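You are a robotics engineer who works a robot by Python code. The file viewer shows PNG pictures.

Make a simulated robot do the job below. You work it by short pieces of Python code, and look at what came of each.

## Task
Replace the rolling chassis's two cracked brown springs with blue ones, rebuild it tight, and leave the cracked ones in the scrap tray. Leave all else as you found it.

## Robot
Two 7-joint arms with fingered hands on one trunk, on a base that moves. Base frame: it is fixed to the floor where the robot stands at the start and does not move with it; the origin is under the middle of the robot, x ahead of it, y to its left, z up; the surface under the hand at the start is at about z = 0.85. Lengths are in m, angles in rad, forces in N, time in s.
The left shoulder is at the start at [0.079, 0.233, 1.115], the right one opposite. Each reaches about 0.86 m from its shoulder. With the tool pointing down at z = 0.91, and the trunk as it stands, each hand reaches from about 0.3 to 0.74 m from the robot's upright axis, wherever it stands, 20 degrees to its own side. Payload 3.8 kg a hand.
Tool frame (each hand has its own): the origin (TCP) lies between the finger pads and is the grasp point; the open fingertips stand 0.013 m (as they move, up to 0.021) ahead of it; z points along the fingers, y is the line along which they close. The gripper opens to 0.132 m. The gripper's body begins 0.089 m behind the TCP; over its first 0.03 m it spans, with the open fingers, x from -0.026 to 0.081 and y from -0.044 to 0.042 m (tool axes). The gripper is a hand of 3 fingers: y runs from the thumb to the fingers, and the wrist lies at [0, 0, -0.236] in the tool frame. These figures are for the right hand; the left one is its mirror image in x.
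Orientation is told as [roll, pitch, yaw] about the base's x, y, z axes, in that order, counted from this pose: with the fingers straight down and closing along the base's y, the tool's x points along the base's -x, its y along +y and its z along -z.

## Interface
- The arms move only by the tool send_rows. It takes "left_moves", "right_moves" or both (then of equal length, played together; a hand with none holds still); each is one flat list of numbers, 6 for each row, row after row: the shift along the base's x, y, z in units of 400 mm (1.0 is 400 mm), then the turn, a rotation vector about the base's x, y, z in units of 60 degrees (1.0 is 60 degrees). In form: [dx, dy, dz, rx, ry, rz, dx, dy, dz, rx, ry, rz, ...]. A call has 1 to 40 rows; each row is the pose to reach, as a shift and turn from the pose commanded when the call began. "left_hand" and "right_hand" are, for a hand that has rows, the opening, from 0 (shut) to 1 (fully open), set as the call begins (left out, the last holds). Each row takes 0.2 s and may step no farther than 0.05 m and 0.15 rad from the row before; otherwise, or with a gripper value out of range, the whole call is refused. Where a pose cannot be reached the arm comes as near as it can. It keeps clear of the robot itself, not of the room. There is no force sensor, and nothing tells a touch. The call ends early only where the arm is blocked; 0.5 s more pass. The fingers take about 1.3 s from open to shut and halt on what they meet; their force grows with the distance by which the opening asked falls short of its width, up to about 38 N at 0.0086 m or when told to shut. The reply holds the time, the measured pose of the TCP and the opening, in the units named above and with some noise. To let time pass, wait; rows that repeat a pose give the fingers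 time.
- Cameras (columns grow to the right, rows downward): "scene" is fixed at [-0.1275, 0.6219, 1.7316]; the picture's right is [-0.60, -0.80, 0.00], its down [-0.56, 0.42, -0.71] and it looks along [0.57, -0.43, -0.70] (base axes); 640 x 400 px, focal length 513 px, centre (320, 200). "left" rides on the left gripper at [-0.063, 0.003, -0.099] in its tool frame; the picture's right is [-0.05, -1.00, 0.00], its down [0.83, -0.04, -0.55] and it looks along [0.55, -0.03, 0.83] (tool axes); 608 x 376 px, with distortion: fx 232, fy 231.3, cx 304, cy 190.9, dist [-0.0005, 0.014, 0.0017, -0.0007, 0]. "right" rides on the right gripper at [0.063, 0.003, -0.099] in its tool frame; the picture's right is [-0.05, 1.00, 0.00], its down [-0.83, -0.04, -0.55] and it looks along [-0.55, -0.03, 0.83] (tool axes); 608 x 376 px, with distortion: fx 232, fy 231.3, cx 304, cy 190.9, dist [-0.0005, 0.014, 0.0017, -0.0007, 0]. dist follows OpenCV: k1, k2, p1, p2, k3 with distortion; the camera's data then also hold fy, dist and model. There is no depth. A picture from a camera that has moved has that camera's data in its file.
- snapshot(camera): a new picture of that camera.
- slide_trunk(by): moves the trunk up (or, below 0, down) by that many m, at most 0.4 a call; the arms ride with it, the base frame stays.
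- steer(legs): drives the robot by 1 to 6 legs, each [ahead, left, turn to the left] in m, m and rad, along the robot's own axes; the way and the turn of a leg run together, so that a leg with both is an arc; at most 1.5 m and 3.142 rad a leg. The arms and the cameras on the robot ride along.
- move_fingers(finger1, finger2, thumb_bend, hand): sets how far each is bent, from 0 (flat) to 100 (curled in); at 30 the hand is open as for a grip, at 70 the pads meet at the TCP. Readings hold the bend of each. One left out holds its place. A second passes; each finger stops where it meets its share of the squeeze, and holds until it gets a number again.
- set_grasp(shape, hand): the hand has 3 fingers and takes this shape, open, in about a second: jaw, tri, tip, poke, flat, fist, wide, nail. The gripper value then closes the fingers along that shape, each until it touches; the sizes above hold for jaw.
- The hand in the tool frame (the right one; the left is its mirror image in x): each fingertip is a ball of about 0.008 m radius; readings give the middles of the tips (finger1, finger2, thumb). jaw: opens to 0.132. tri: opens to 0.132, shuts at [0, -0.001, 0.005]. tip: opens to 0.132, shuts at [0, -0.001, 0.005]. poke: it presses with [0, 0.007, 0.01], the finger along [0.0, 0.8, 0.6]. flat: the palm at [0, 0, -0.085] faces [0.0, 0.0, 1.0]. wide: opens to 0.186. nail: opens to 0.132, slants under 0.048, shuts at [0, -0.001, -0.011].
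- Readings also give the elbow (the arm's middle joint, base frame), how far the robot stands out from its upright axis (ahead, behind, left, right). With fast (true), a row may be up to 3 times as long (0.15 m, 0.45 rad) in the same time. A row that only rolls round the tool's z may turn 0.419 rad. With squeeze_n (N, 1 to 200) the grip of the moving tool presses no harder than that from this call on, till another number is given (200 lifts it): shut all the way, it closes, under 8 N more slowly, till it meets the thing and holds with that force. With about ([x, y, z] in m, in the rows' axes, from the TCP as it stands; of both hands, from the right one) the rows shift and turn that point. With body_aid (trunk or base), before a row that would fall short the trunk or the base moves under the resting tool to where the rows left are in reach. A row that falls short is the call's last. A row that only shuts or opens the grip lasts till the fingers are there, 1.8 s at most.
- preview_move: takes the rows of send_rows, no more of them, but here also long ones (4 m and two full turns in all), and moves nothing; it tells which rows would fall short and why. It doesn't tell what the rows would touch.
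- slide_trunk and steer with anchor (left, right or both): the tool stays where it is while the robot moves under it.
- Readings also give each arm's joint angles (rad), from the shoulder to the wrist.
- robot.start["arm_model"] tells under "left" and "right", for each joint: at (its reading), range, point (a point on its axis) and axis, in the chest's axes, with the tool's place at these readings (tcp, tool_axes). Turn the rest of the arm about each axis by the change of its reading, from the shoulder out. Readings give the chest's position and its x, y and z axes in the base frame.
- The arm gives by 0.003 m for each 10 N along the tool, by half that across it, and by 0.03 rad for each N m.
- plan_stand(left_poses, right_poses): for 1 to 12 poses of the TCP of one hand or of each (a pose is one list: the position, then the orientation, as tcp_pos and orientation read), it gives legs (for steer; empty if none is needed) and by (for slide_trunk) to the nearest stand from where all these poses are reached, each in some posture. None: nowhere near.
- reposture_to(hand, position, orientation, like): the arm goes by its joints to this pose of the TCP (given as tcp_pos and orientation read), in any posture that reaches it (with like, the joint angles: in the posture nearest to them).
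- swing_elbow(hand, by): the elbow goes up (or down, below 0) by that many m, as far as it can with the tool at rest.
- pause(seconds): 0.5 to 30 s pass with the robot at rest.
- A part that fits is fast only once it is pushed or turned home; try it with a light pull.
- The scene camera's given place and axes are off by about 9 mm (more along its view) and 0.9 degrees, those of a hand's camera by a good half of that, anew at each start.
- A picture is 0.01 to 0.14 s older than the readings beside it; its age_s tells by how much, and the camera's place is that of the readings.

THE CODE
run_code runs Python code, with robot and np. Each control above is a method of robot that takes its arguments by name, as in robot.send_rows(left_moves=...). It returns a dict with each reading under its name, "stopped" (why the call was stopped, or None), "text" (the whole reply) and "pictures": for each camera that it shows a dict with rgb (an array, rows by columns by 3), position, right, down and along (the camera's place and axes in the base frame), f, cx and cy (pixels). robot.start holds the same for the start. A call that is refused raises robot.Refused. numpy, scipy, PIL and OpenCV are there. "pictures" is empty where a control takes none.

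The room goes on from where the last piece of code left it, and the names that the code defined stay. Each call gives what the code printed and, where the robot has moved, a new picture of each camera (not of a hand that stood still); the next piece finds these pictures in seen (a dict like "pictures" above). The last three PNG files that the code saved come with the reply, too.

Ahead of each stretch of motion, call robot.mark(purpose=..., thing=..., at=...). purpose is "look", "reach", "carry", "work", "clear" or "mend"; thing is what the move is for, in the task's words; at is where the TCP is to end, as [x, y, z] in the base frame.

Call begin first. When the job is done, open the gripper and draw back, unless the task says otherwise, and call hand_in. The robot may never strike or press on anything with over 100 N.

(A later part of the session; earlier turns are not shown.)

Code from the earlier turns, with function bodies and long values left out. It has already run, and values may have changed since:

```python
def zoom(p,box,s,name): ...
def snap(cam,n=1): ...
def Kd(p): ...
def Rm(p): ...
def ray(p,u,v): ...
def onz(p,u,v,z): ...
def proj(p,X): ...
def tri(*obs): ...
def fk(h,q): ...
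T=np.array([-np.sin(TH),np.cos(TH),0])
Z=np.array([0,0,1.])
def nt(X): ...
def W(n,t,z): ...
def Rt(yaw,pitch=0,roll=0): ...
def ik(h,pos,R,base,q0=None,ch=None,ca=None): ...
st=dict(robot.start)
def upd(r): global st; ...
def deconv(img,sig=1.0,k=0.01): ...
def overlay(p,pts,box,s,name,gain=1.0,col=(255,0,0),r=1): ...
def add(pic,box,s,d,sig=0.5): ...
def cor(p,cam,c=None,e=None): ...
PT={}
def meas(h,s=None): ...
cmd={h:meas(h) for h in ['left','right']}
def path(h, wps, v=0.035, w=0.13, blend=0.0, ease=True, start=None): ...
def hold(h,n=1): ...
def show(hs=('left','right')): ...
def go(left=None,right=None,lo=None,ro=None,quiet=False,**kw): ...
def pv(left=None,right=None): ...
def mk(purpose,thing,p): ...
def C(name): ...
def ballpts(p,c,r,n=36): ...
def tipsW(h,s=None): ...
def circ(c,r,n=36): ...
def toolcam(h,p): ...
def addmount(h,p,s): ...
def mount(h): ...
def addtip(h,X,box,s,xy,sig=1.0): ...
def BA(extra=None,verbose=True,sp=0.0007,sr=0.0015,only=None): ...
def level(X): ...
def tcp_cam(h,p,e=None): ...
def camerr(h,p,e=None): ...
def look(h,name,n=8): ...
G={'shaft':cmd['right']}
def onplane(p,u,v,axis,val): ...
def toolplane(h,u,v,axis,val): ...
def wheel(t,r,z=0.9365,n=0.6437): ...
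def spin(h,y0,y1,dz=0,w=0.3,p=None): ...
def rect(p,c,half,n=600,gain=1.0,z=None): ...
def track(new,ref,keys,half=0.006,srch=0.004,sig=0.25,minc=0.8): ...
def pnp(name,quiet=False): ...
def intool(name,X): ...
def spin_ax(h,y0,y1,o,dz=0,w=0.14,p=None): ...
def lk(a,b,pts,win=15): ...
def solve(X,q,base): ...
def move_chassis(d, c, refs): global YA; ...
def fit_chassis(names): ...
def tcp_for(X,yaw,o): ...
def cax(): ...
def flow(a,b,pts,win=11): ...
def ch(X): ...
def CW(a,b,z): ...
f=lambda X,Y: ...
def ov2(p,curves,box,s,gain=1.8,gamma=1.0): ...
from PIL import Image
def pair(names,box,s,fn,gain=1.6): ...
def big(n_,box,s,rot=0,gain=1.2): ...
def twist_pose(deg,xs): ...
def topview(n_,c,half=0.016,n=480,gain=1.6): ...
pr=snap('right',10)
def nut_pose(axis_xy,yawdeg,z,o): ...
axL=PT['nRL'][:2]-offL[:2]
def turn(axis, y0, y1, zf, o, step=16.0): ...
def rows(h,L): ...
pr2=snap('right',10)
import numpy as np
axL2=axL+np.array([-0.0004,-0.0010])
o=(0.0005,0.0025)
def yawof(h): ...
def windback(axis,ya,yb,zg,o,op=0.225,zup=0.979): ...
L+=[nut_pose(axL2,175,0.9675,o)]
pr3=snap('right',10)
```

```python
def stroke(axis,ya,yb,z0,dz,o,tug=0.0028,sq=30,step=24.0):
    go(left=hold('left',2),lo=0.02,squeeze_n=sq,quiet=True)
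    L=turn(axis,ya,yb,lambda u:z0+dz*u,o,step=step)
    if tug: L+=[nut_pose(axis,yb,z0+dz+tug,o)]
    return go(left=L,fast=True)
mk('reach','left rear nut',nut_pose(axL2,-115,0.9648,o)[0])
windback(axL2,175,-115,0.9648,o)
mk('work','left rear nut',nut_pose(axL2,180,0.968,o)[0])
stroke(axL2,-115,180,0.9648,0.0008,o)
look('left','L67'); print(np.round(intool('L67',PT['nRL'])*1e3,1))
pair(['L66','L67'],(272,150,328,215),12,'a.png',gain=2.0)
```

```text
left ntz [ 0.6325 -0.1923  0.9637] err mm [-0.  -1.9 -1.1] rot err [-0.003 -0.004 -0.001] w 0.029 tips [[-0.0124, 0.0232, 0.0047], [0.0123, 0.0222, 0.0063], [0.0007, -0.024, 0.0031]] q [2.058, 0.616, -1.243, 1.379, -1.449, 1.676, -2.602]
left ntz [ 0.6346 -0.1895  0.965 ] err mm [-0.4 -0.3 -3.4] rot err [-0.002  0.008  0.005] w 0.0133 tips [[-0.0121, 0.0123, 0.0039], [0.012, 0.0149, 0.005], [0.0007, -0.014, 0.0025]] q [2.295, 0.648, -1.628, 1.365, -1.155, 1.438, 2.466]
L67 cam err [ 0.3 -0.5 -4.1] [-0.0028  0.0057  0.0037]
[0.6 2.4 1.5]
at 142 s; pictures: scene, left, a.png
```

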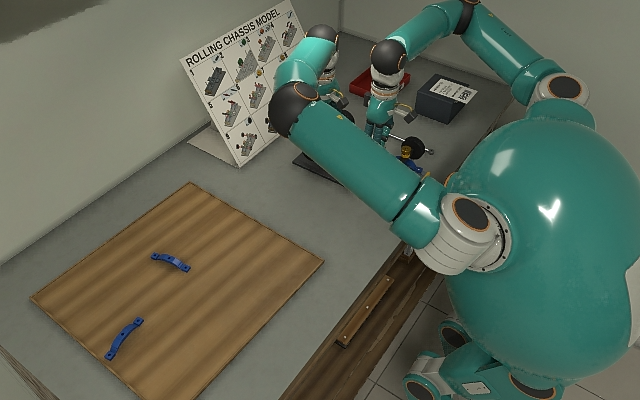

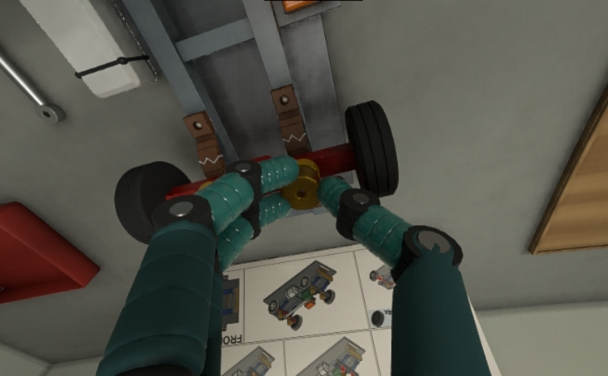

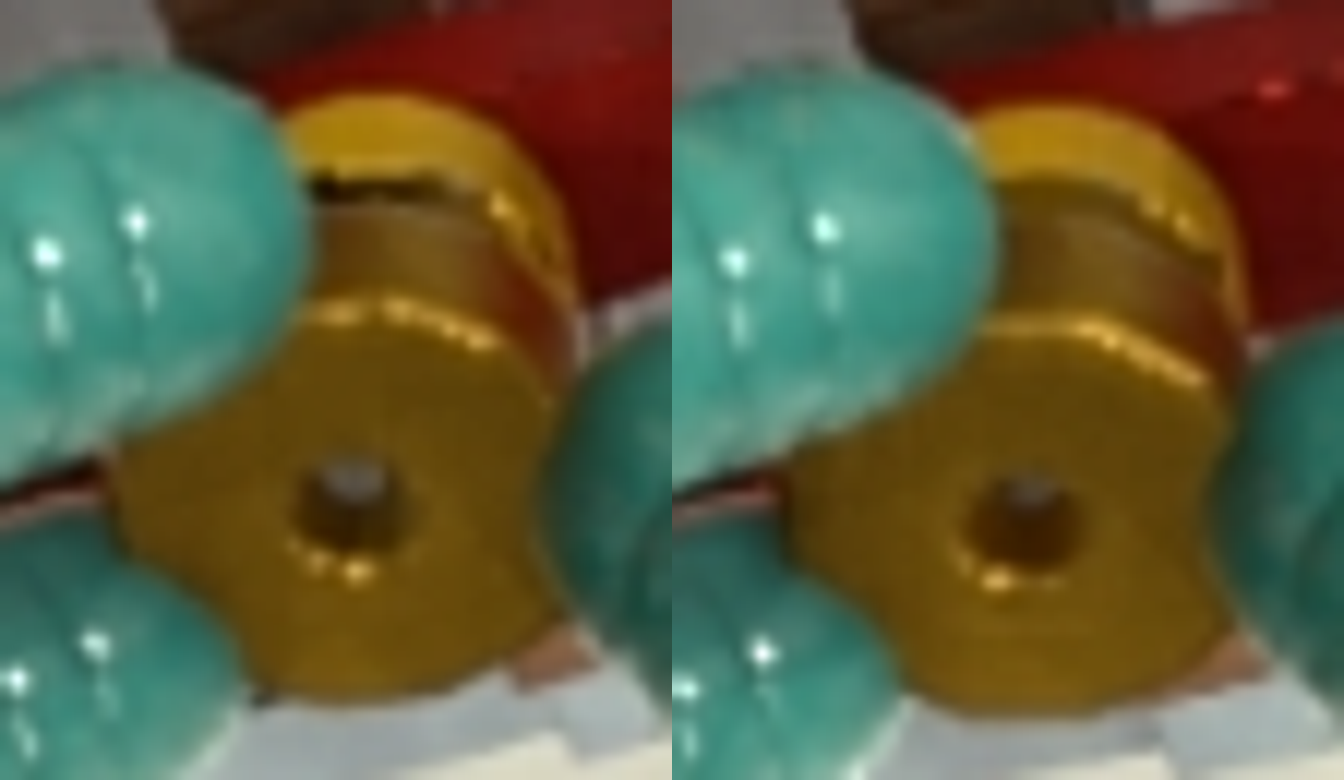

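```python
TURNS={'L':93+300+287+295}
def lagz(name):
    p=C(name); return 0.5*((st['left_tcp_pos'][2]-cmd['left'][0][2])+(tcp_cam(name)[0][2]-cmd['left'][0][2] if False else (PT['nRL'][2]+intool(name,PT['nRL'])[2]-cmd['left'][0][2])))
zg=0.9657; ya=180; kpic=68; free=False
for k in range(3):
    mk('reach','left rear nut',nut_pose(axL2,-125,zg,o)[0])
    windback(axL2,ya,-125,zg,o,zup=zg+0.013)
    mk('work','left rear nut',nut_pose(axL2,211,zg+0.004,o)[0])
    stroke(axL2,-125,211,zg,0.0009,o,tug=0.0032); ya=211; zg+=0.0009; TURNS['L']+=336
    nm='L%d'%kpic; kpic+=1; look('left',nm)
    lg=lagz(nm); ft=np.array(st['left_fingertips'])
    print('turns',TURNS['L']/360,'lag',round(lg*1e3,1))
    if lg>-0.002 or abs(ft[0,1]-ft[1,1])>0.005 or st['left_gripper_width']<0.011: break
pair(['L67',nm],(272,150,328,215),12,'a.png',gain=2.0)
```

```text
left ntz [ 0.6341 -0.1902  0.9659] err mm [ 1.3 -0.1  0.2] rot err [ 0.004 -0.001 -0.002] w 0.029 tips [[-0.0121, 0.022, 0.0046], [0.0118, 0.0233, 0.0049], [-0.0007, -0.0229, 0.0039]] q [2.065, 0.613, -1.234, 1.368, -1.449, 1.693, -2.782]
left ntz [ 0.6335 -0.1898  0.966 ] err mm [-0.1 -0.4 -3.8] rot err [ 0.  0. -0.] w 0.0148 tips [[-0.0115, 0.0129, 0.0038], [0.0125, 0.0146, 0.0054], [-0.0002, -0.0144, 0.0037]] q [2.323, 0.654, -1.644, 1.377, -1.141, 1.431, 3.009]
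L68 cam err [ 0.1 -1.7 -3.6] [-0.002   0.0008  0.0007]
turns 3.6416666666666666 lag -3.7
left ntz [ 0.6333 -0.1898  0.9662] err mm [ 0.5  0.2 -0.4] rot err [ 0.    -0.002  0.001] w 0.0307 tips [[-0.0117, 0.023, 0.0049], [0.012, 0.0235, 0.0052], [-0.0008, -0.0233, 0.0038]] q [2.047, 0.611, -1.21, 1.374, -1.466, 1.707, -2.78]
left ntz [ 0.6341 -0.1891  0.9697] err mm [ 0.5  0.4 -1. ] rot err [ 0.001 -0.004 -0.002] w 0.0153 tips [[-0.0118, 0.0126, 0.0035], [0.0119, 0.0143, 0.0057], [-0.0002, -0.014, 0.0023]] q [2.304, 0.653, -1.607, 1.37, -1.166, 1.459, 3.012]
L69 cam err [-0.  -1.2 -0.9] [ 0.0016 -0.0027 -0.0019]
turns 4.575 lag -0.9
at 160 s; pictures: scene, left, a.png
```

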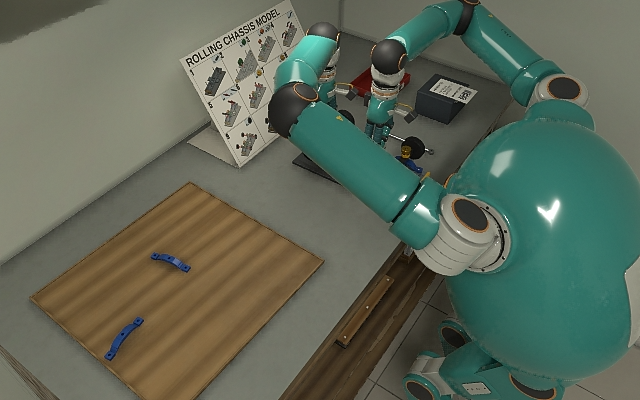

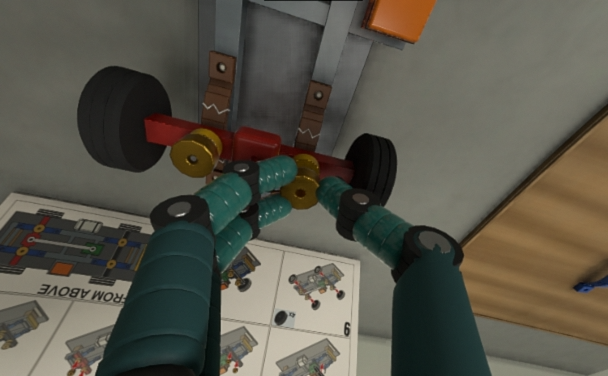

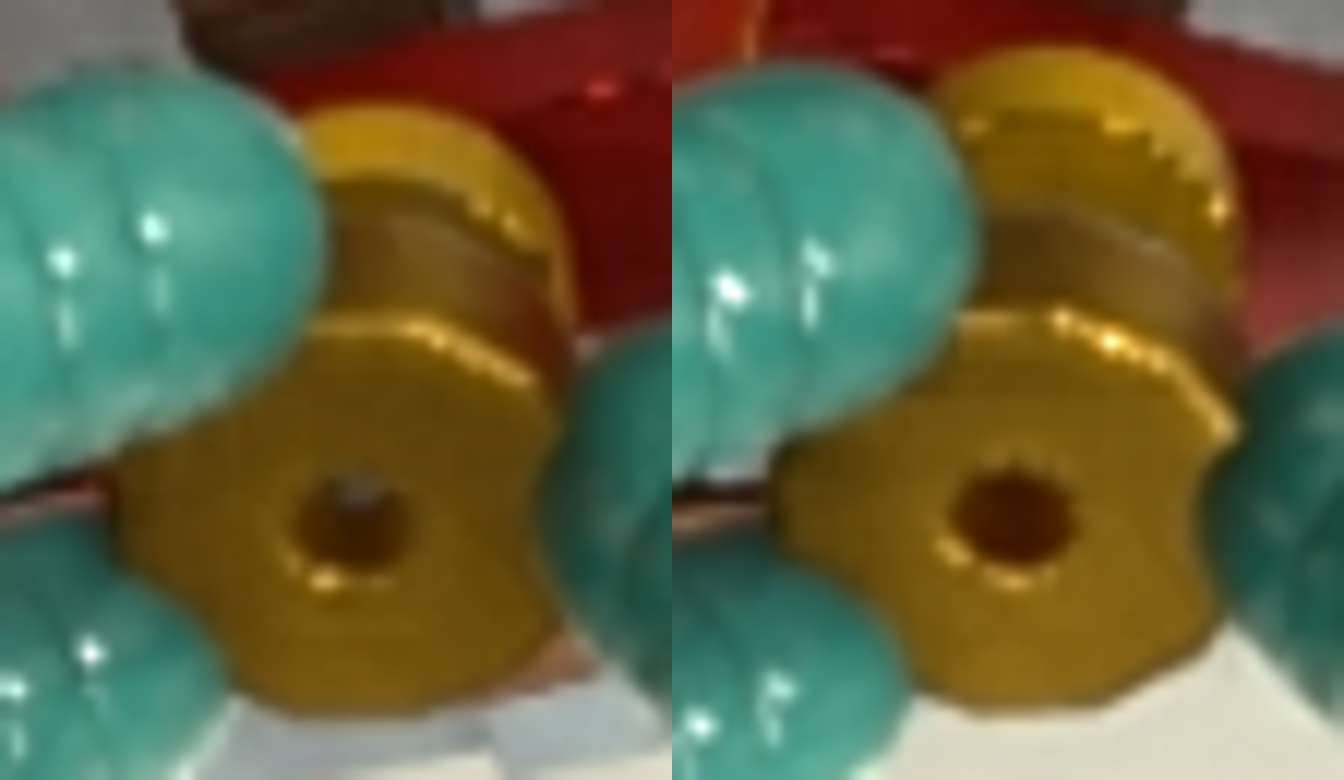

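```python
o=(0.0005,0.0025)
SP={'nutL':W(0.63,-0.06,0)[:2],'nutR':W(0.63,0.0,0)[:2],'spL':W(0.56,-0.06,0)[:2],'spR':W(0.56,0.0,0)[:2]}
p_,R_=cmd['left']
yd=130
up=(p_+Z*0.016,R_)
a1=nut_pose(axL2,205,0.997,o)
a2=nut_pose(SP['nutL'],150,0.985,o)
a3=nut_pose(SP['nutL'],yd,0.895,o)
a4=nut_pose(SP['nutL'],yd,0.8692,o)
L=path('left',[(up[0],up[1],0.008),(a1[0],a1[1],0.02),(a2[0],a2[1],0.035),(a3[0],a3[1],0.03),(a4[0],a4[1],0.009)],blend=0.015)
print(len(L)); pv(L,None)
for q,Q in L: print(np.round(nt(q),3),round(np.degrees(np.arctan2(-Q[1,0],-Q[0,0]))))
```

```text
17
17 every row is in reach
left fingertips at the last pose, as now bent (base frame): [[0.604, 0.129, 0.865], [0.618, 0.11, 0.864], [0.633, 0.137, 0.866]]
[ 0.634 -0.189  0.978] -149
[ 0.634 -0.189  0.986] -149
[ 0.634 -0.189  0.997] -155
[ 0.634 -0.172  0.995] -162
[ 0.633 -0.155  0.994] -169
[ 0.633 -0.138  0.992] -176
[ 0.633 -0.122  0.991] 177
[ 0.632 -0.105  0.989] 170
[ 0.632 -0.088  0.988] 163
[ 0.632 -0.071  0.986] 156
[ 0.632 -0.058  0.979] 149
[ 0.632 -0.058  0.95 ] 142
[ 0.632 -0.058  0.922] 136
[ 0.632 -0.059  0.895] 130
[ 0.632 -0.059  0.886] 130
[ 0.632 -0.059  0.878] 130
[ 0.632 -0.059  0.869] 130
at 160 s; pictures: scene
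```

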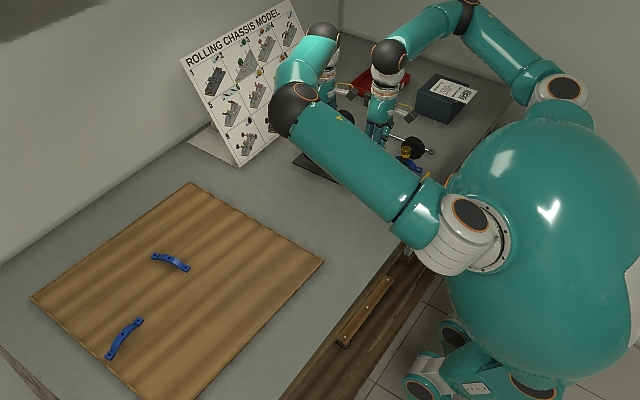

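```python
mk('carry','left rear nut',L[-1][0])
r=go(left=L)
look('left','L70')
zoom(C('L70'),(224,110,384,260),5,'a.png')
```

```text
left ntz [ 0.6328 -0.0585  0.8709] err mm [0.7 0.1 1.7] rot err [0.007 0.002 0.004] w 0.0148 tips [[-0.0118, 0.0126, 0.0047], [0.0119, 0.0143, 0.0057], [-0.0002, -0.014, 0.0023]] q [2.011, 0.979, -1.552, 1.693, -1.415, 1.368, 1.578]
L70 cam err [ 1.6 -0.9 -0.8] [0.0047 0.0005 0.0056]
at 164 s; pictures: scene, left, a.png
```

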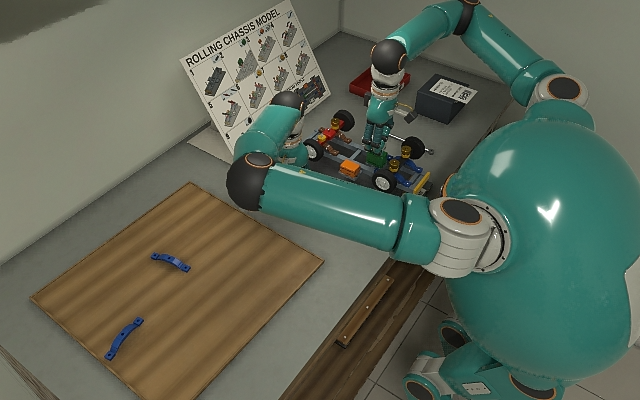

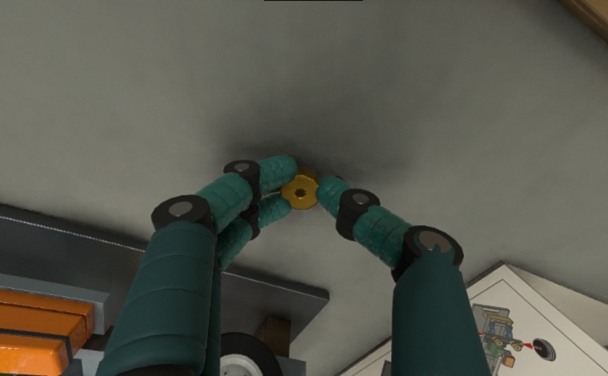

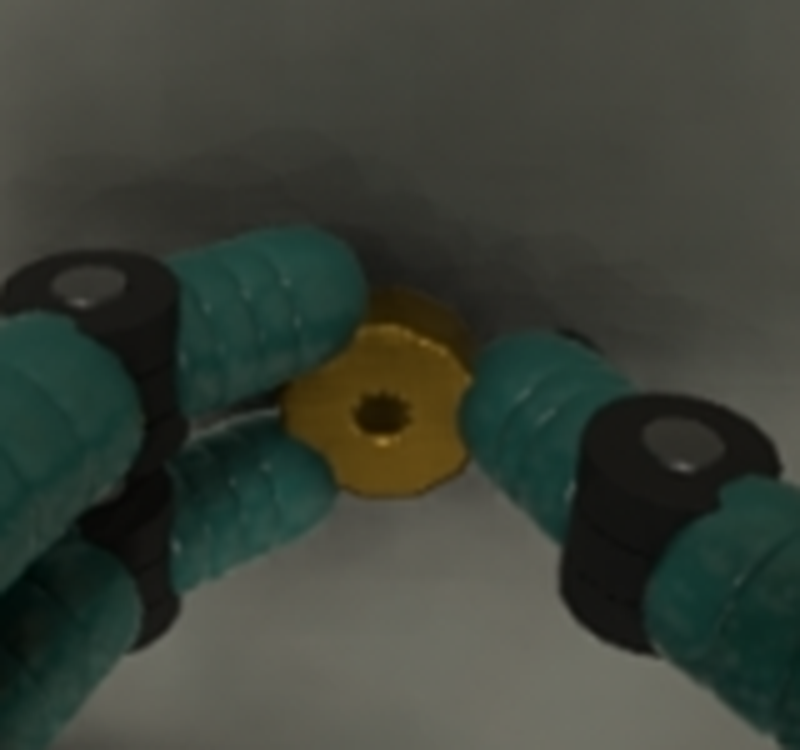

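```python
offc=PT['nRL'][:2]-axL2
axR=PT['nRR'][:2]-offc
p_,R_=cmd['left']
G['nutL_down']=(p_.copy(),R_.copy())
b1=nut_pose(SP['nutL'],120,0.93,o); b2=nut_pose(SP['nutL']+T[:2]*-0.02,105,0.992,o); b3=nut_pose(axR,68,0.992,o); b4=nut_pose(axR,68,0.982,o)
L=[(p_+Z*0.0005,R_),(p_+Z*0.004,R_)]
L+=path('left',[(b1[0],b1[1],0.03),(b2[0],b2[1],0.04),(b3[0],b3[1],0.04),(b4[0],b4[1],0.012)],blend=0.02,start=L[-1])
print(len(L)); pv(L+[nut_pose(axR,68,0.963,o)]+turn(axR,68,211,lambda u:0.963,o,step=25)+turn(axR,211,-125,lambda u:0.97,o,step=50),None)
for q,Q in L: print(np.round(nt(q),3),round(np.degrees(np.arctan2(-Q[1,0],-Q[0,0]))))
```

```text
12
28 every row is in reach
left fingertips at the last pose, as now bent (base frame): [[0.684, -0.071, 0.965], [0.699, -0.053, 0.965], [0.669, -0.046, 0.967]]
[ 0.632 -0.059  0.87 ] 130
[ 0.632 -0.059  0.873] 130
[ 0.632 -0.059  0.902] 125
[ 0.632 -0.059  0.931] 120
[ 0.632 -0.069  0.961] 112
[ 0.633 -0.079  0.991] 105
[ 0.634 -0.113  0.992] 98
[ 0.635 -0.147  0.992] 91
[ 0.636 -0.181  0.992] 83
[ 0.637 -0.215  0.992] 76
[ 0.639 -0.249  0.992] 69
[ 0.639 -0.253  0.982] 68
at 164 s; pictures: scene
```

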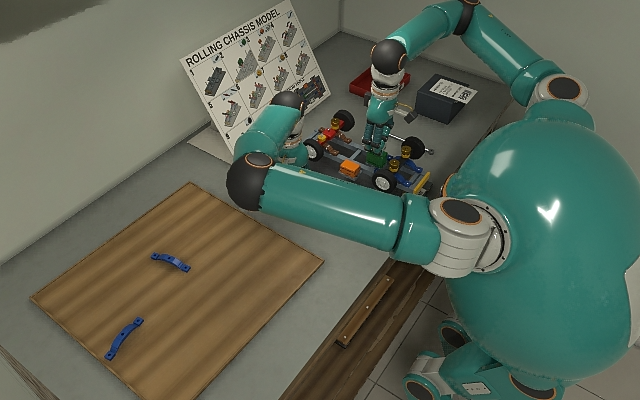

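```python
mk('reach','right rear nut',L[-1][0])
r=go(left=L,lo=0.225)
look('left','L71')
print(np.round(intool('L71',PT['nRR'])*1e3,1))
Image.fromarray(np.hstack([topview('L71',PT['nRR']),topview('L71',PT['nRL']-Z*0.0128),topview('L71',PT['shR'])])).save('a.png')
```

```text
left ntz [ 0.6409 -0.2528  0.981 ] err mm [ 2.1 -0.  -1. ] rot err [ 0.001 -0.001  0.004] w 0.0289 tips [[-0.0122, 0.0229, 0.0051], [0.012, 0.0232, 0.0051], [0.0002, -0.0232, 0.0041]] q [2.211, 0.429, -1.384, 1.096, -1.325, 1.625, 0.517]
L71 cam err [ 1.2 -0.3 -0.8] [ 0.0004 -0.0006  0.0056]
[ 1.1  3.1 18.5]
at 168 s; pictures: scene, left, a.png
```

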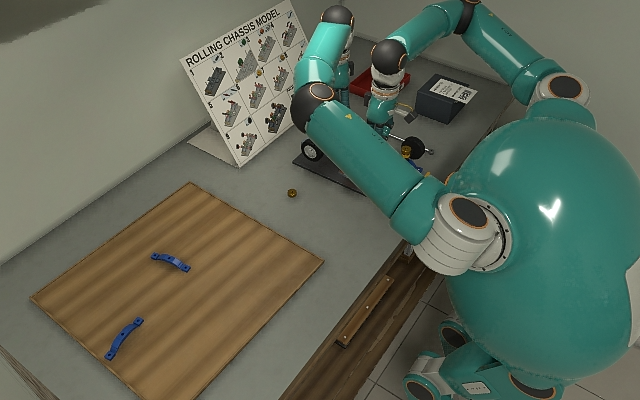

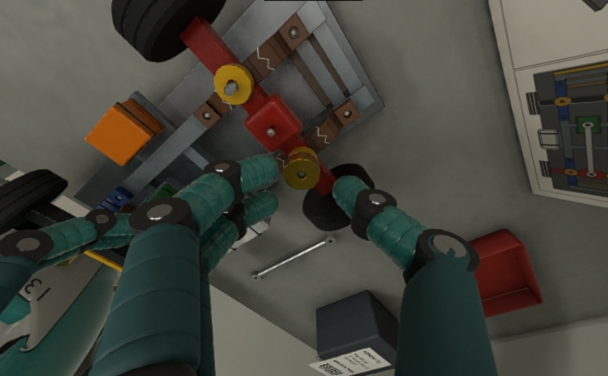

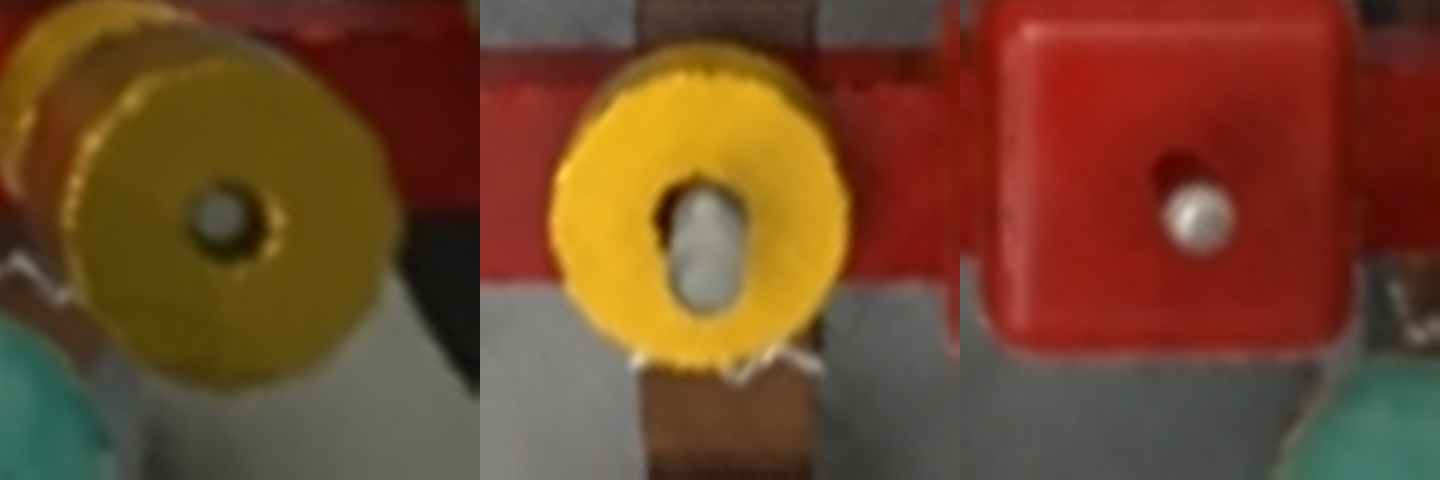

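```python
zg=0.9635
L=path('left',[(*nut_pose(axR,68,zg,o),0.01)])
mk('reach','right rear nut',L[-1][0])
r=go(left=L,quiet=True)
mk('work','right rear nut',nut_pose(axR,211,zg,o)[0])
r=go(left=hold('left',4),lo=0.0,squeeze_n=200)
look('left','L72')
L=[nut_pose(axR,68+d,zg,(0.0005-xs,0.0025)) for d,xs in ((3,0.0005),(8,0.0013),(14,0.0022),(21,0.0022),(29,0.0018),(37,0.001),(45,0.0))]
r=go(left=L)
look('left','L73')
pair(['L72','L73'],(272,155,328,220),12,'a.png',gain=2.0)
Image.fromarray(np.hstack([topview(n_,PT['nRR']) for n_ in ('L72','L73')])).save('b.png')
```

```text
left ntz [ 0.6382 -0.2544  0.9626] err mm [-0.6 -1.6 -0.9] rot err [0.    0.    0.005] w 0.0137 tips [[-0.0126, 0.0151, 0.005], [0.0123, 0.0143, 0.0045], [-0.0004, -0.0135, 0.0033]] q [2.183, 0.426, -1.396, 1.119, -1.342, 1.593, 0.531]
L72 cam err [ 0.5 -1.5 -0.7] [-0.0001  0.0021  0.004 ]
left ntz [ 0.6438 -0.249   0.9624] err mm [ 4.9  1.8 -1.1] rot err [ 0.002 -0.004  0.003] w 0.0109 tips [[-0.0123, -0.005, -0.0035], [0.0123, 0.019, 0.0044], [0.0002, -0.0107, 0.0017]] q [2.243, 0.45, -1.475, 1.129, -1.271, 1.555, 1.3]
L73 cam err [ 4.4 -0.3 -1.3] [ 0.0014 -0.0032  0.0057]
at 172 s; pictures: scene, left, a.png, b.png
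```

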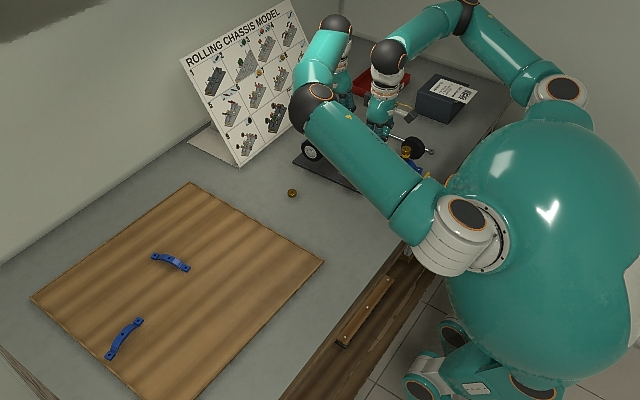

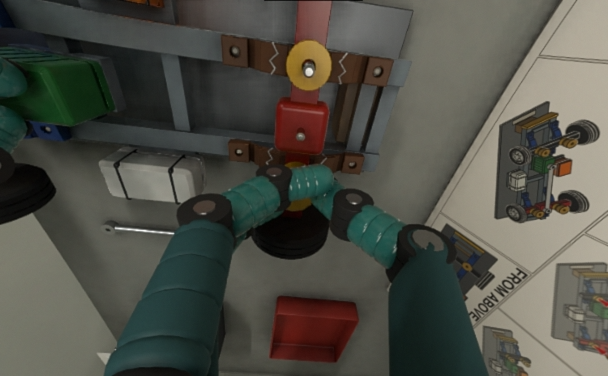

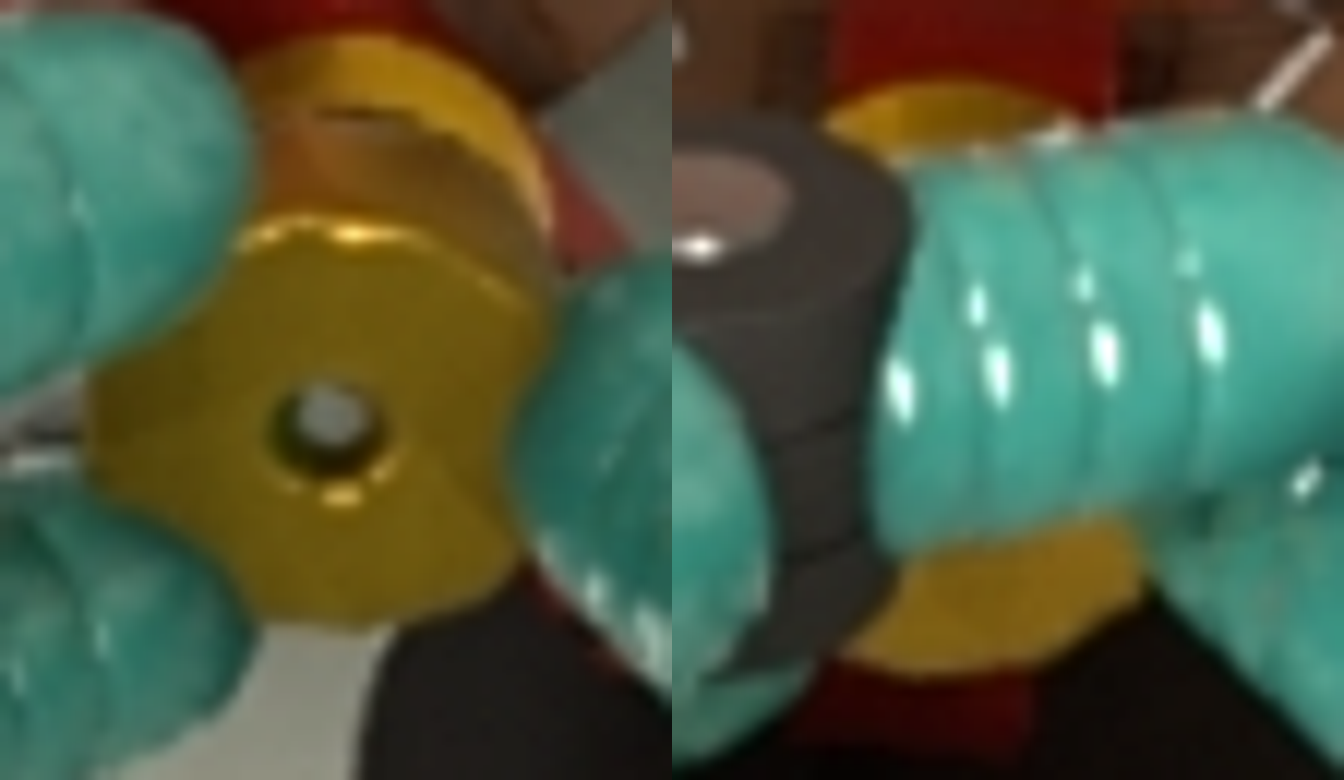

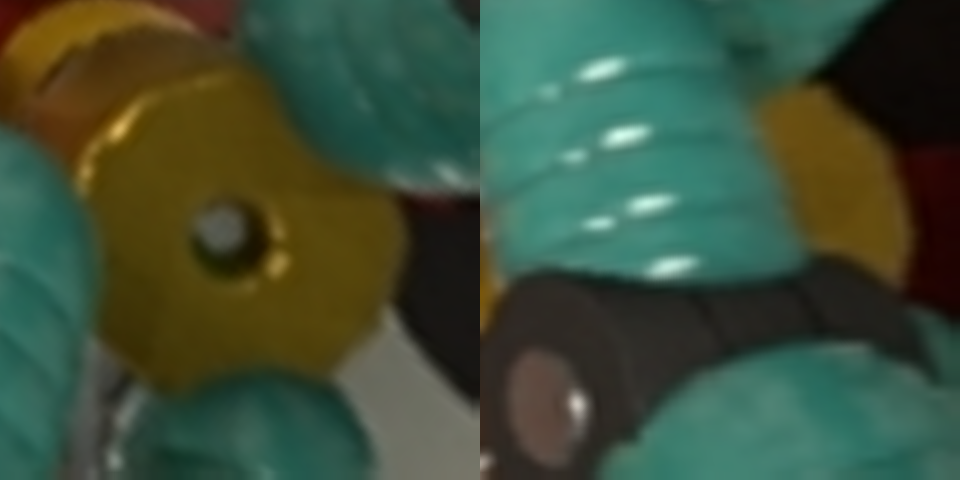

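```python
mk('mend','right rear nut',nut_pose(axR,68,zg,o)[0])
L=hold('left',2)+[nut_pose(axR,y,zg-0.0003*k,o) for k,y in enumerate((105,90,75))]+[nut_pose(axR,68,0.9625,o)]
r=go(left=L,lo=0.225,fast=True)
look('left','L74'); print(np.round(intool('L74',PT['nRR'])*1e3,1))
Image.fromarray(np.hstack([topview(n_,PT['nRR']) for n_ in ('L71','L74')])).save('b.png')
```

```text
left ntz [ 0.6395 -0.2543  0.9623] err mm [ 0.7 -1.5 -0.2] rot err [ 0.001 -0.001 -0.001] w 0.0308 tips [[-0.0134, 0.0232, 0.0042], [0.0117, 0.0228, 0.0052], [0.0, -0.0234, 0.0043]] q [2.211, 0.435, -1.414, 1.126, -1.321, 1.588, 0.527]
L74 cam err [ 0.7 -1.3 -0.5] [ 0.002  -0.0011 -0.0016]
[ 0.   3.3 -0.7]
at 175 s; pictures: scene, left, b.png
```

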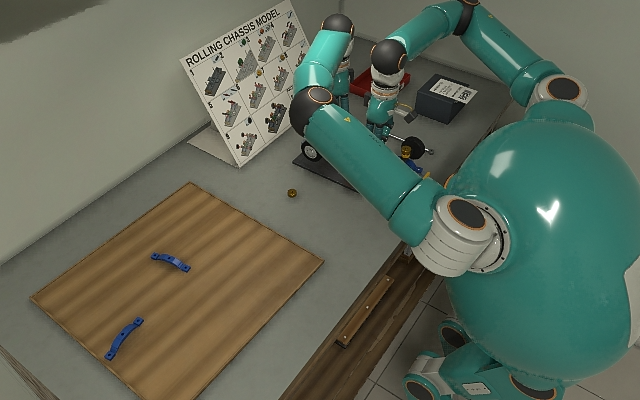

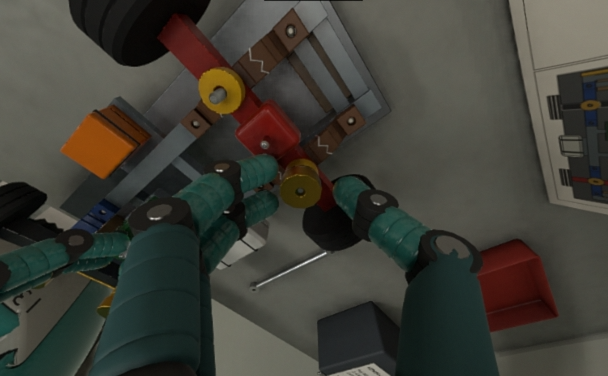

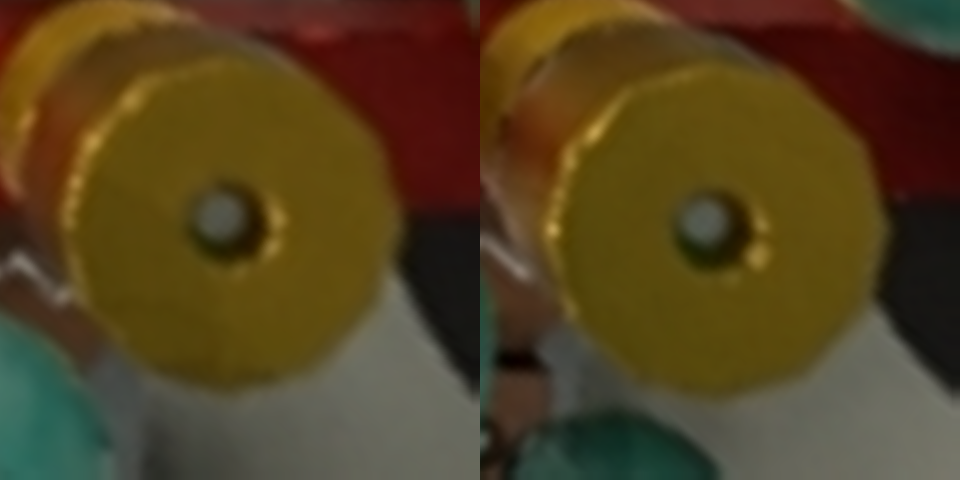

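```python
zg=0.9625
mk('work','right rear nut',nut_pose(axR,94,zg,o)[0])
r=robot.move_fingers(finger1=69,finger2=80,thumb_bend=80,hand='left'); upd(r)
print(st['left_bend'],st['left_fingertips'],st['left_tcp_pos'],cmd['left'][0])
look('left','L75')
L=[nut_pose(axR,68+d,zg,(0.0005-xs,0.0025)) for d,xs in ((3,0.0006),(8,0.0016),(14,0.0028),(20,0.0028),(26,0.0028))]
r=go(left=L)
look('left','L76')
Image.fromarray(np.hstack([topview(n_,PT['nRR']) for n_ in ('L75','L76')])).save('b.png')
```

```text
[63.0, 67.0, 67.0] [[-0.0114, 0.0178, 0.0088], [0.0123, 0.0144, 0.0028], [-0.0003, -0.0118, 0.0034]] [0.687, -0.058, 0.9631] [ 0.6848 -0.055   0.9625]
L75 cam err [ 1.1 -2.8 -0.5] [-0.0002 -0.0036  0.0015]
left ntz [ 0.6408 -0.2545  0.9618] err mm [ 2.4 -0.1 -0.7] rot err [-0.001 -0.001 -0.005] w 0.0174 tips [[-0.0115, 0.0177, 0.0091], [0.0123, 0.0133, 0.0027], [-0.0003, -0.0118, 0.0034]] q [2.225, 0.433, -1.44, 1.115, -1.299, 1.574, 0.97]
L76 cam err [ 1.5 -1.7  0.7] [-0.0005 -0.     -0.0034]
at 177 s; pictures: scene, left, b.png
```

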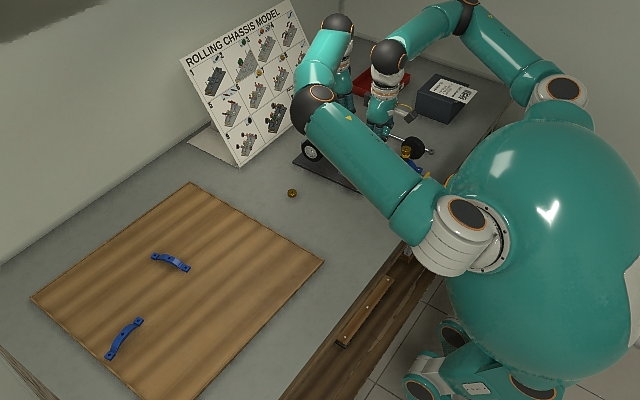

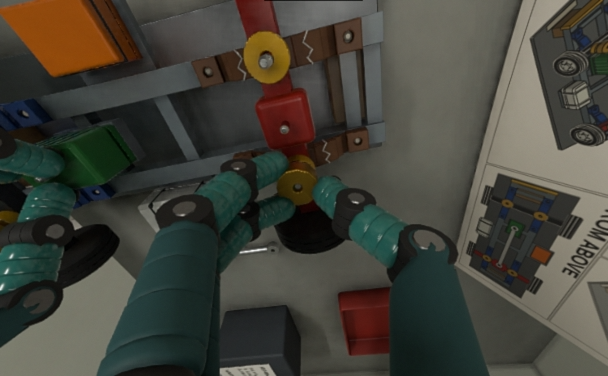

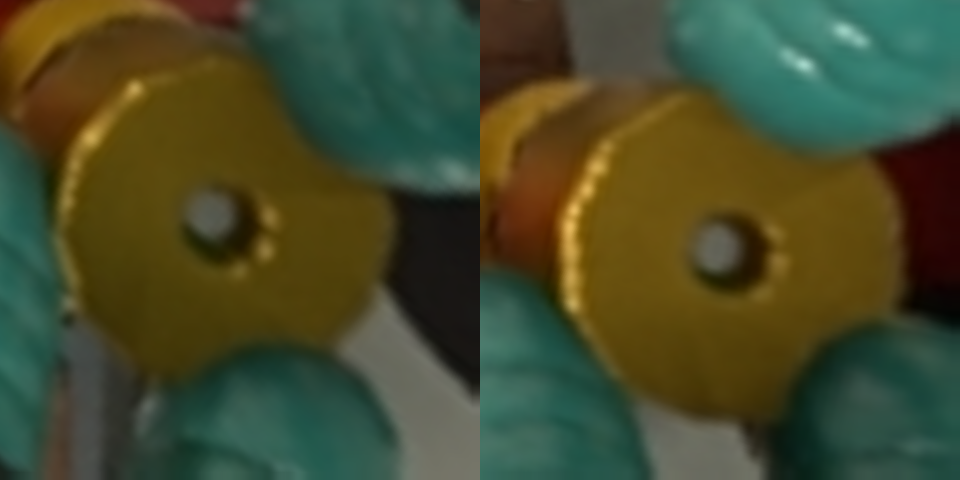

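```python
o2=(-0.0013,0.0036)
mk('work','right rear nut',nut_pose(axR,211,zg,o2)[0])
L=turn(axR,94,211,lambda u:zg+0.0006*u,o2,step=20.0)
r=go(left=L,fast=True)
look('left','L77')
pair(['L76','L77'],(272,155,328,220),12,'a.png',gain=2.0)
TURNS['R']=15+117
```

```text
left ntz [ 0.6374 -0.2468  0.9635] err mm [0.5 1.  0.4] rot err [0.    0.003 0.007] w 0.0173 tips [[-0.0115, 0.0177, 0.0091], [0.0123, 0.0133, 0.0027], [-0.0003, -0.0118, 0.0034]] q [2.334, 0.468, -1.63, 1.157, -1.124, 1.468, 2.991]
L77 cam err [ 2.   0.6 -0.7] [0.0002 0.0031 0.0085]
at 179 s; pictures: scene, left, a.png
```

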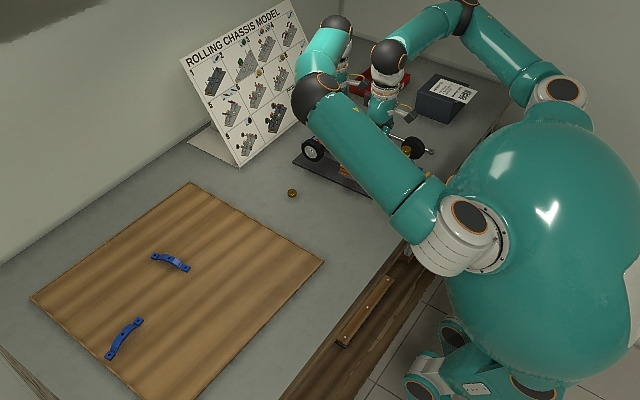

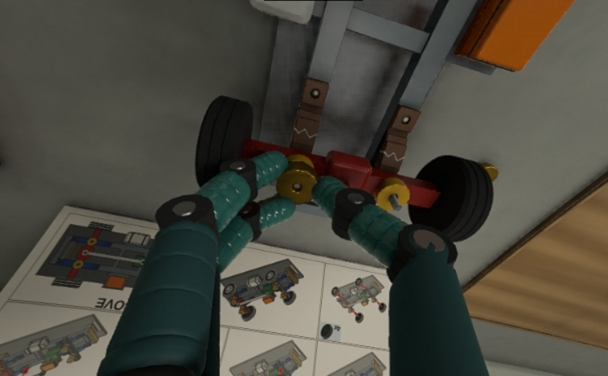

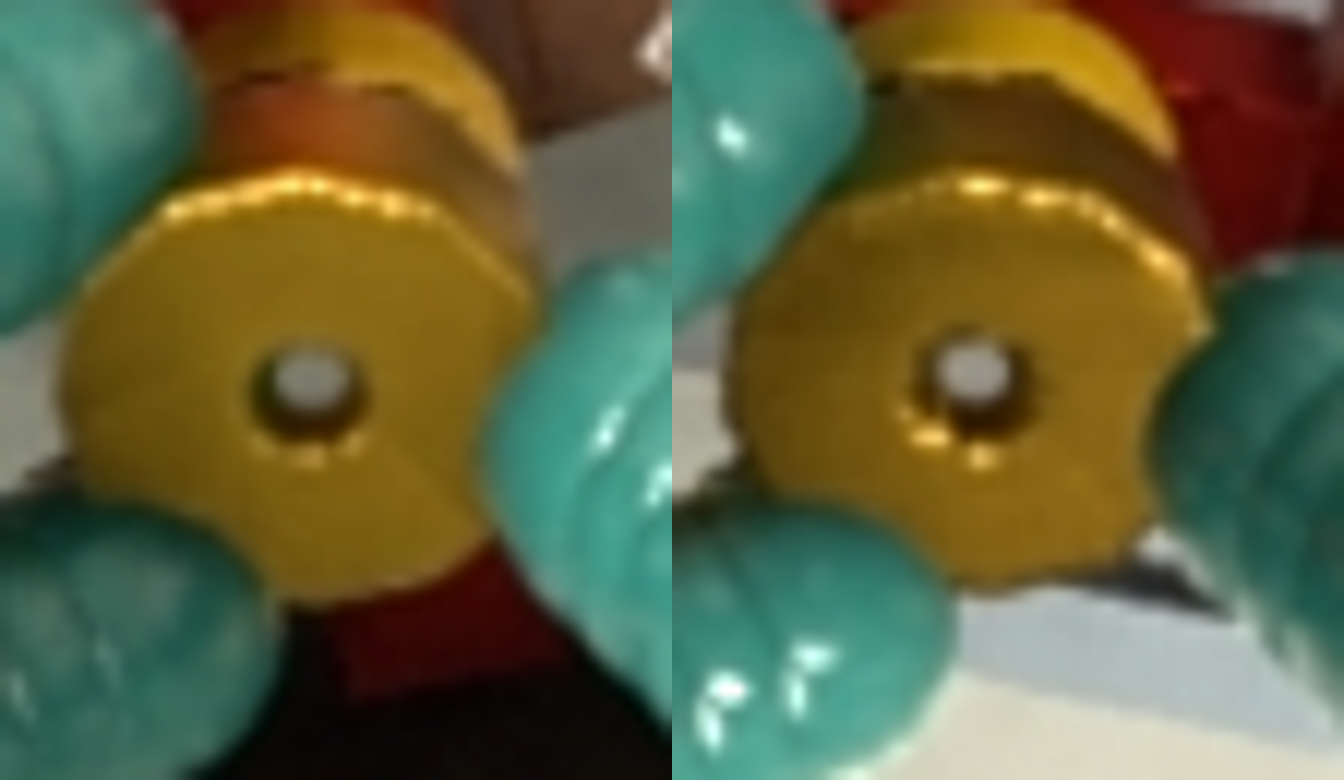

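```python
o=(0.0005,0.0025)
def lagz(name):
    return 0.5*((st['left_tcp_pos'][2]-cmd['left'][0][2])+(PT['nRL'][2]+intool(name,PT['nRL'])[2]-cmd['left'][0][2]))
zg=0.9646; ya=211; kpic=78
for k in range(4):
    mk('reach','right rear nut',nut_pose(axR,-125,zg,o)[0])
    windback(axR,ya,-125,zg,o,zup=zg+0.013)
    TURNS['R']+=336; tug=0.0032 if TURNS['R']>1290 else 0
    mk('work','right rear nut',nut_pose(axR,211,zg+0.001+tug,o)[0])
    stroke(axR,-125,211,zg,0.0009,o,tug=tug); zg+=0.0008
    nm='L%d'%kpic; kpic+=1; look('left',nm)
    lg=lagz(nm); ft=np.array(st['left_fingertips'])
    print('turns',TURNS['R']/360,'lag',round(lg*1e3,1))
    if abs(ft[0,1]-ft[1,1])>0.005 or st['left_gripper_width']<0.011 or lg>0.002: break
pair(['L78',nm],(272,150,328,215),12,'a.png',gain=2.0)
```

```text
left ntz [ 0.6358 -0.2511  0.9649] err mm [ 1.2 -1.1  0.3] rot err [-0.004  0.003 -0.001] w 0.0286 tips [[-0.0126, 0.0229, 0.0058], [0.0117, 0.0222, 0.0053], [-0.0002, -0.0237, 0.0034]] q [2.105, 0.424, -1.237, 1.145, -1.47, 1.691, -2.813]
left ntz [ 0.6379 -0.2486  0.9651] err mm [ 2.5  0.7 -0.4] rot err [-0.004 -0.     0.005] w 0.014 tips [[-0.0125, 0.0134, 0.0051], [0.0125, 0.012, 0.004], [0.0, -0.0146, 0.0029]] q [2.311, 0.466, -1.593, 1.161, -1.159, 1.478, 3.007]
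L78 cam err [ 3.7 -0.9 -1.4] [-0.0066 -0.0016  0.0055]
turns 1.3 lag -1.1
left ntz [ 0.6348 -0.2506  0.9647] err mm [ 0.2 -0.7 -0.7] rot err [ 0.001  0.001 -0.   ] w 0.0306 tips [[-0.0115, 0.0228, 0.0042], [0.0119, 0.0235, 0.0057], [0.0003, -0.0246, 0.005]] q [2.115, 0.426, -1.223, 1.154, -1.478, 1.707, -2.805]
left ntz [ 0.6357 -0.2496  0.9666] err mm [ 0.3 -0.3  0.3] rot err [-0.004  0.001  0.001] w 0.016 tips [[-0.0124, 0.0137, 0.0041], [0.0117, 0.0151, 0.0047], [0.0001, -0.0143, 0.0033]] q [2.272, 0.463, -1.538, 1.161, -1.206, 1.508, 3.016]
L79 cam err [ 0.6 -1.1  0.1] [-0.0073 -0.0006  0.0024]
turns 2.2333333333333334 lag -0.0
left ntz [ 0.6355 -0.25    0.9667] err mm [ 0.9 -0.1  0.5] rot err [-0.002 -0.001 -0.002] w 0.0295 tips [[-0.0113, 0.0235, 0.0066], [0.012, 0.0223, 0.0043], [0.0002, -0.0237, 0.0038]] q [2.1, 0.424, -1.215, 1.157, -1.489, 1.709, -2.806]
left ntz [ 0.6346 -0.25    0.9661] err mm [-0.8 -0.7 -1. ] rot err [-0.     0.001  0.005] w 0.015 tips [[-0.0122, 0.0128, 0.0041], [0.0122, 0.0148, 0.0057], [0.0008, -0.0139, 0.0026]] q [2.286, 0.461, -1.553, 1.155, -1.19, 1.506, 3.014]
L80 cam err [-0.2 -1.9  0.3] [-0.0005  0.0011  0.0031]
turns 3.1666666666666665 lag -0.4
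left ntz [ 0.6341 -0.2502  0.9676] err mm [-0.5 -0.3  0.6] rot err [-0.003  0.001 -0.002] w 0.0303 tips [[-0.0119, 0.023, 0.0049], [0.0124, 0.0227, 0.0049], [0.0002, -0.0246, 0.0046]] q [2.105, 0.426, -1.215, 1.159, -1.485, 1.709, -2.805]
left ntz [ 0.636  -0.2518  0.9718] err mm [ 0.5 -2.5  0.7] rot err [-0.001 -0.     0.005] w 0.012 tips [[-0.0119, 0.0098, 0.0037], [0.0121, 0.013, 0.0047], [0.0003, -0.0077, 0.0012]] q [2.307, 0.464, -1.555, 1.154, -1.18, 1.513, 3.014]
L81 cam err [ 1.4 -2.8 -0.1] [-0.0044 -0.0006  0.0043]
turns 4.1 lag 0.2
at 215 s; pictures: scene, left, a.png
```

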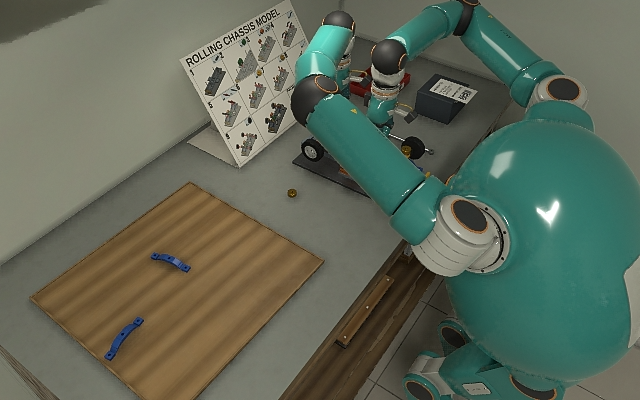

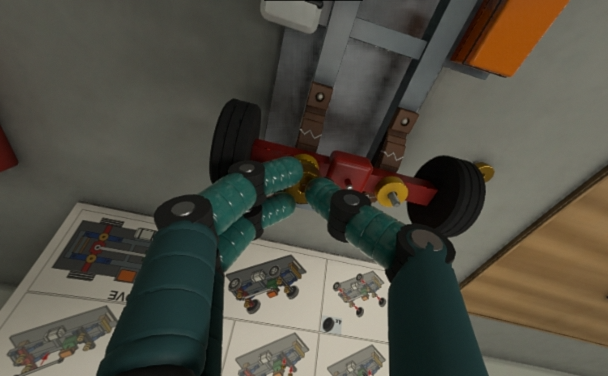

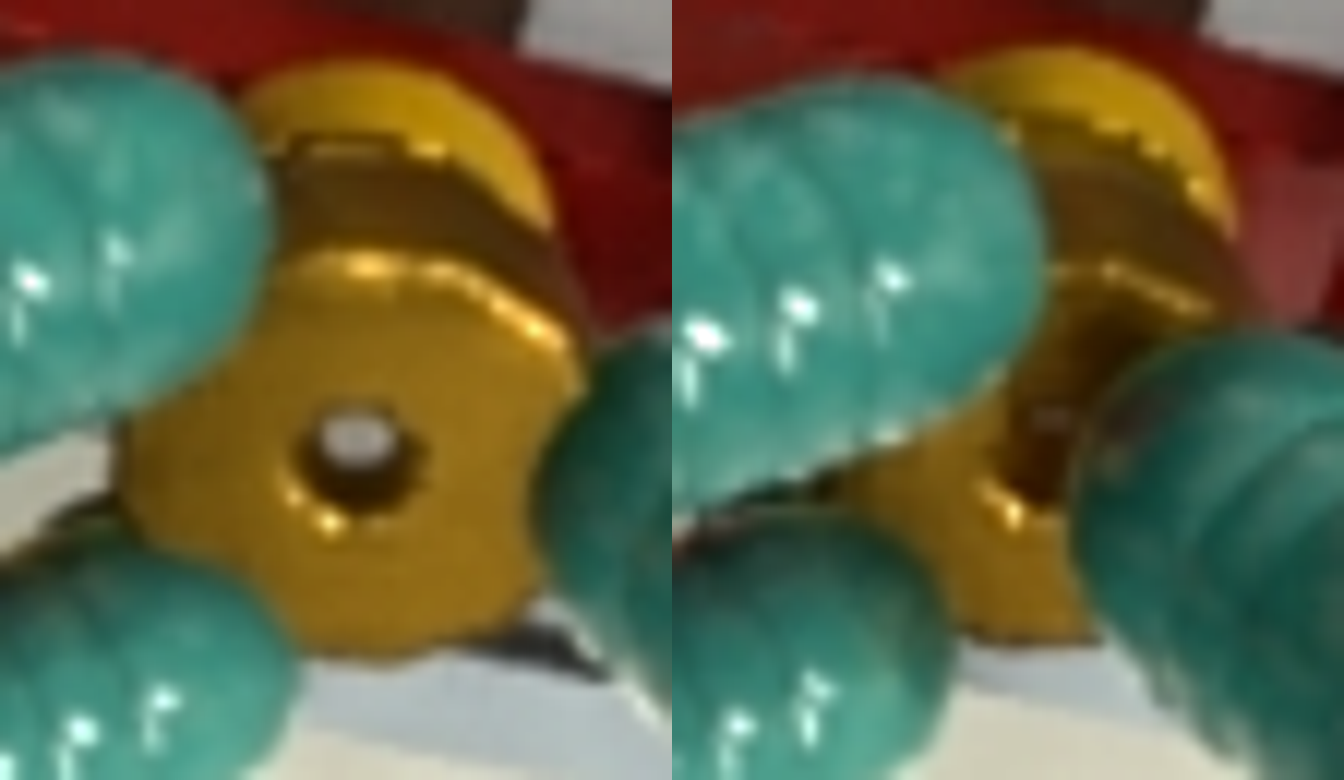

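```python
zg=0.9660
mk('reach','right rear nut',nut_pose(axR,-60,zg,o)[0])
windback(axR,211,-40,zg,o,zup=zg+0.013)
look('left','L82'); print(np.round(intool('L82',PT['nRR'])*1e3,1))
Image.fromarray(np.hstack([topview('L82',PT['nRR']+Z*dz) for dz in (0.002,0.003,0.004)])).save('b.png')
```

```text
left ntz [ 0.6358 -0.253   0.9644] err mm [ 1.1  0.4 -1.6] rot err [-0.004 -0.007  0.   ] w 0.0304 tips [[-0.0125, 0.0227, 0.0046], [0.0117, 0.022, 0.0053], [-0.0002, -0.0238, 0.0047]] q [2.142, 0.428, -1.265, 1.15, -1.447, 1.676, -1.321]
L82 cam err [ 2.5  0.9 -0.8] [-0.003  -0.0077  0.0001]
[0.5 0.  2.5]
at 219 s; pictures: scene, left, b.png
```

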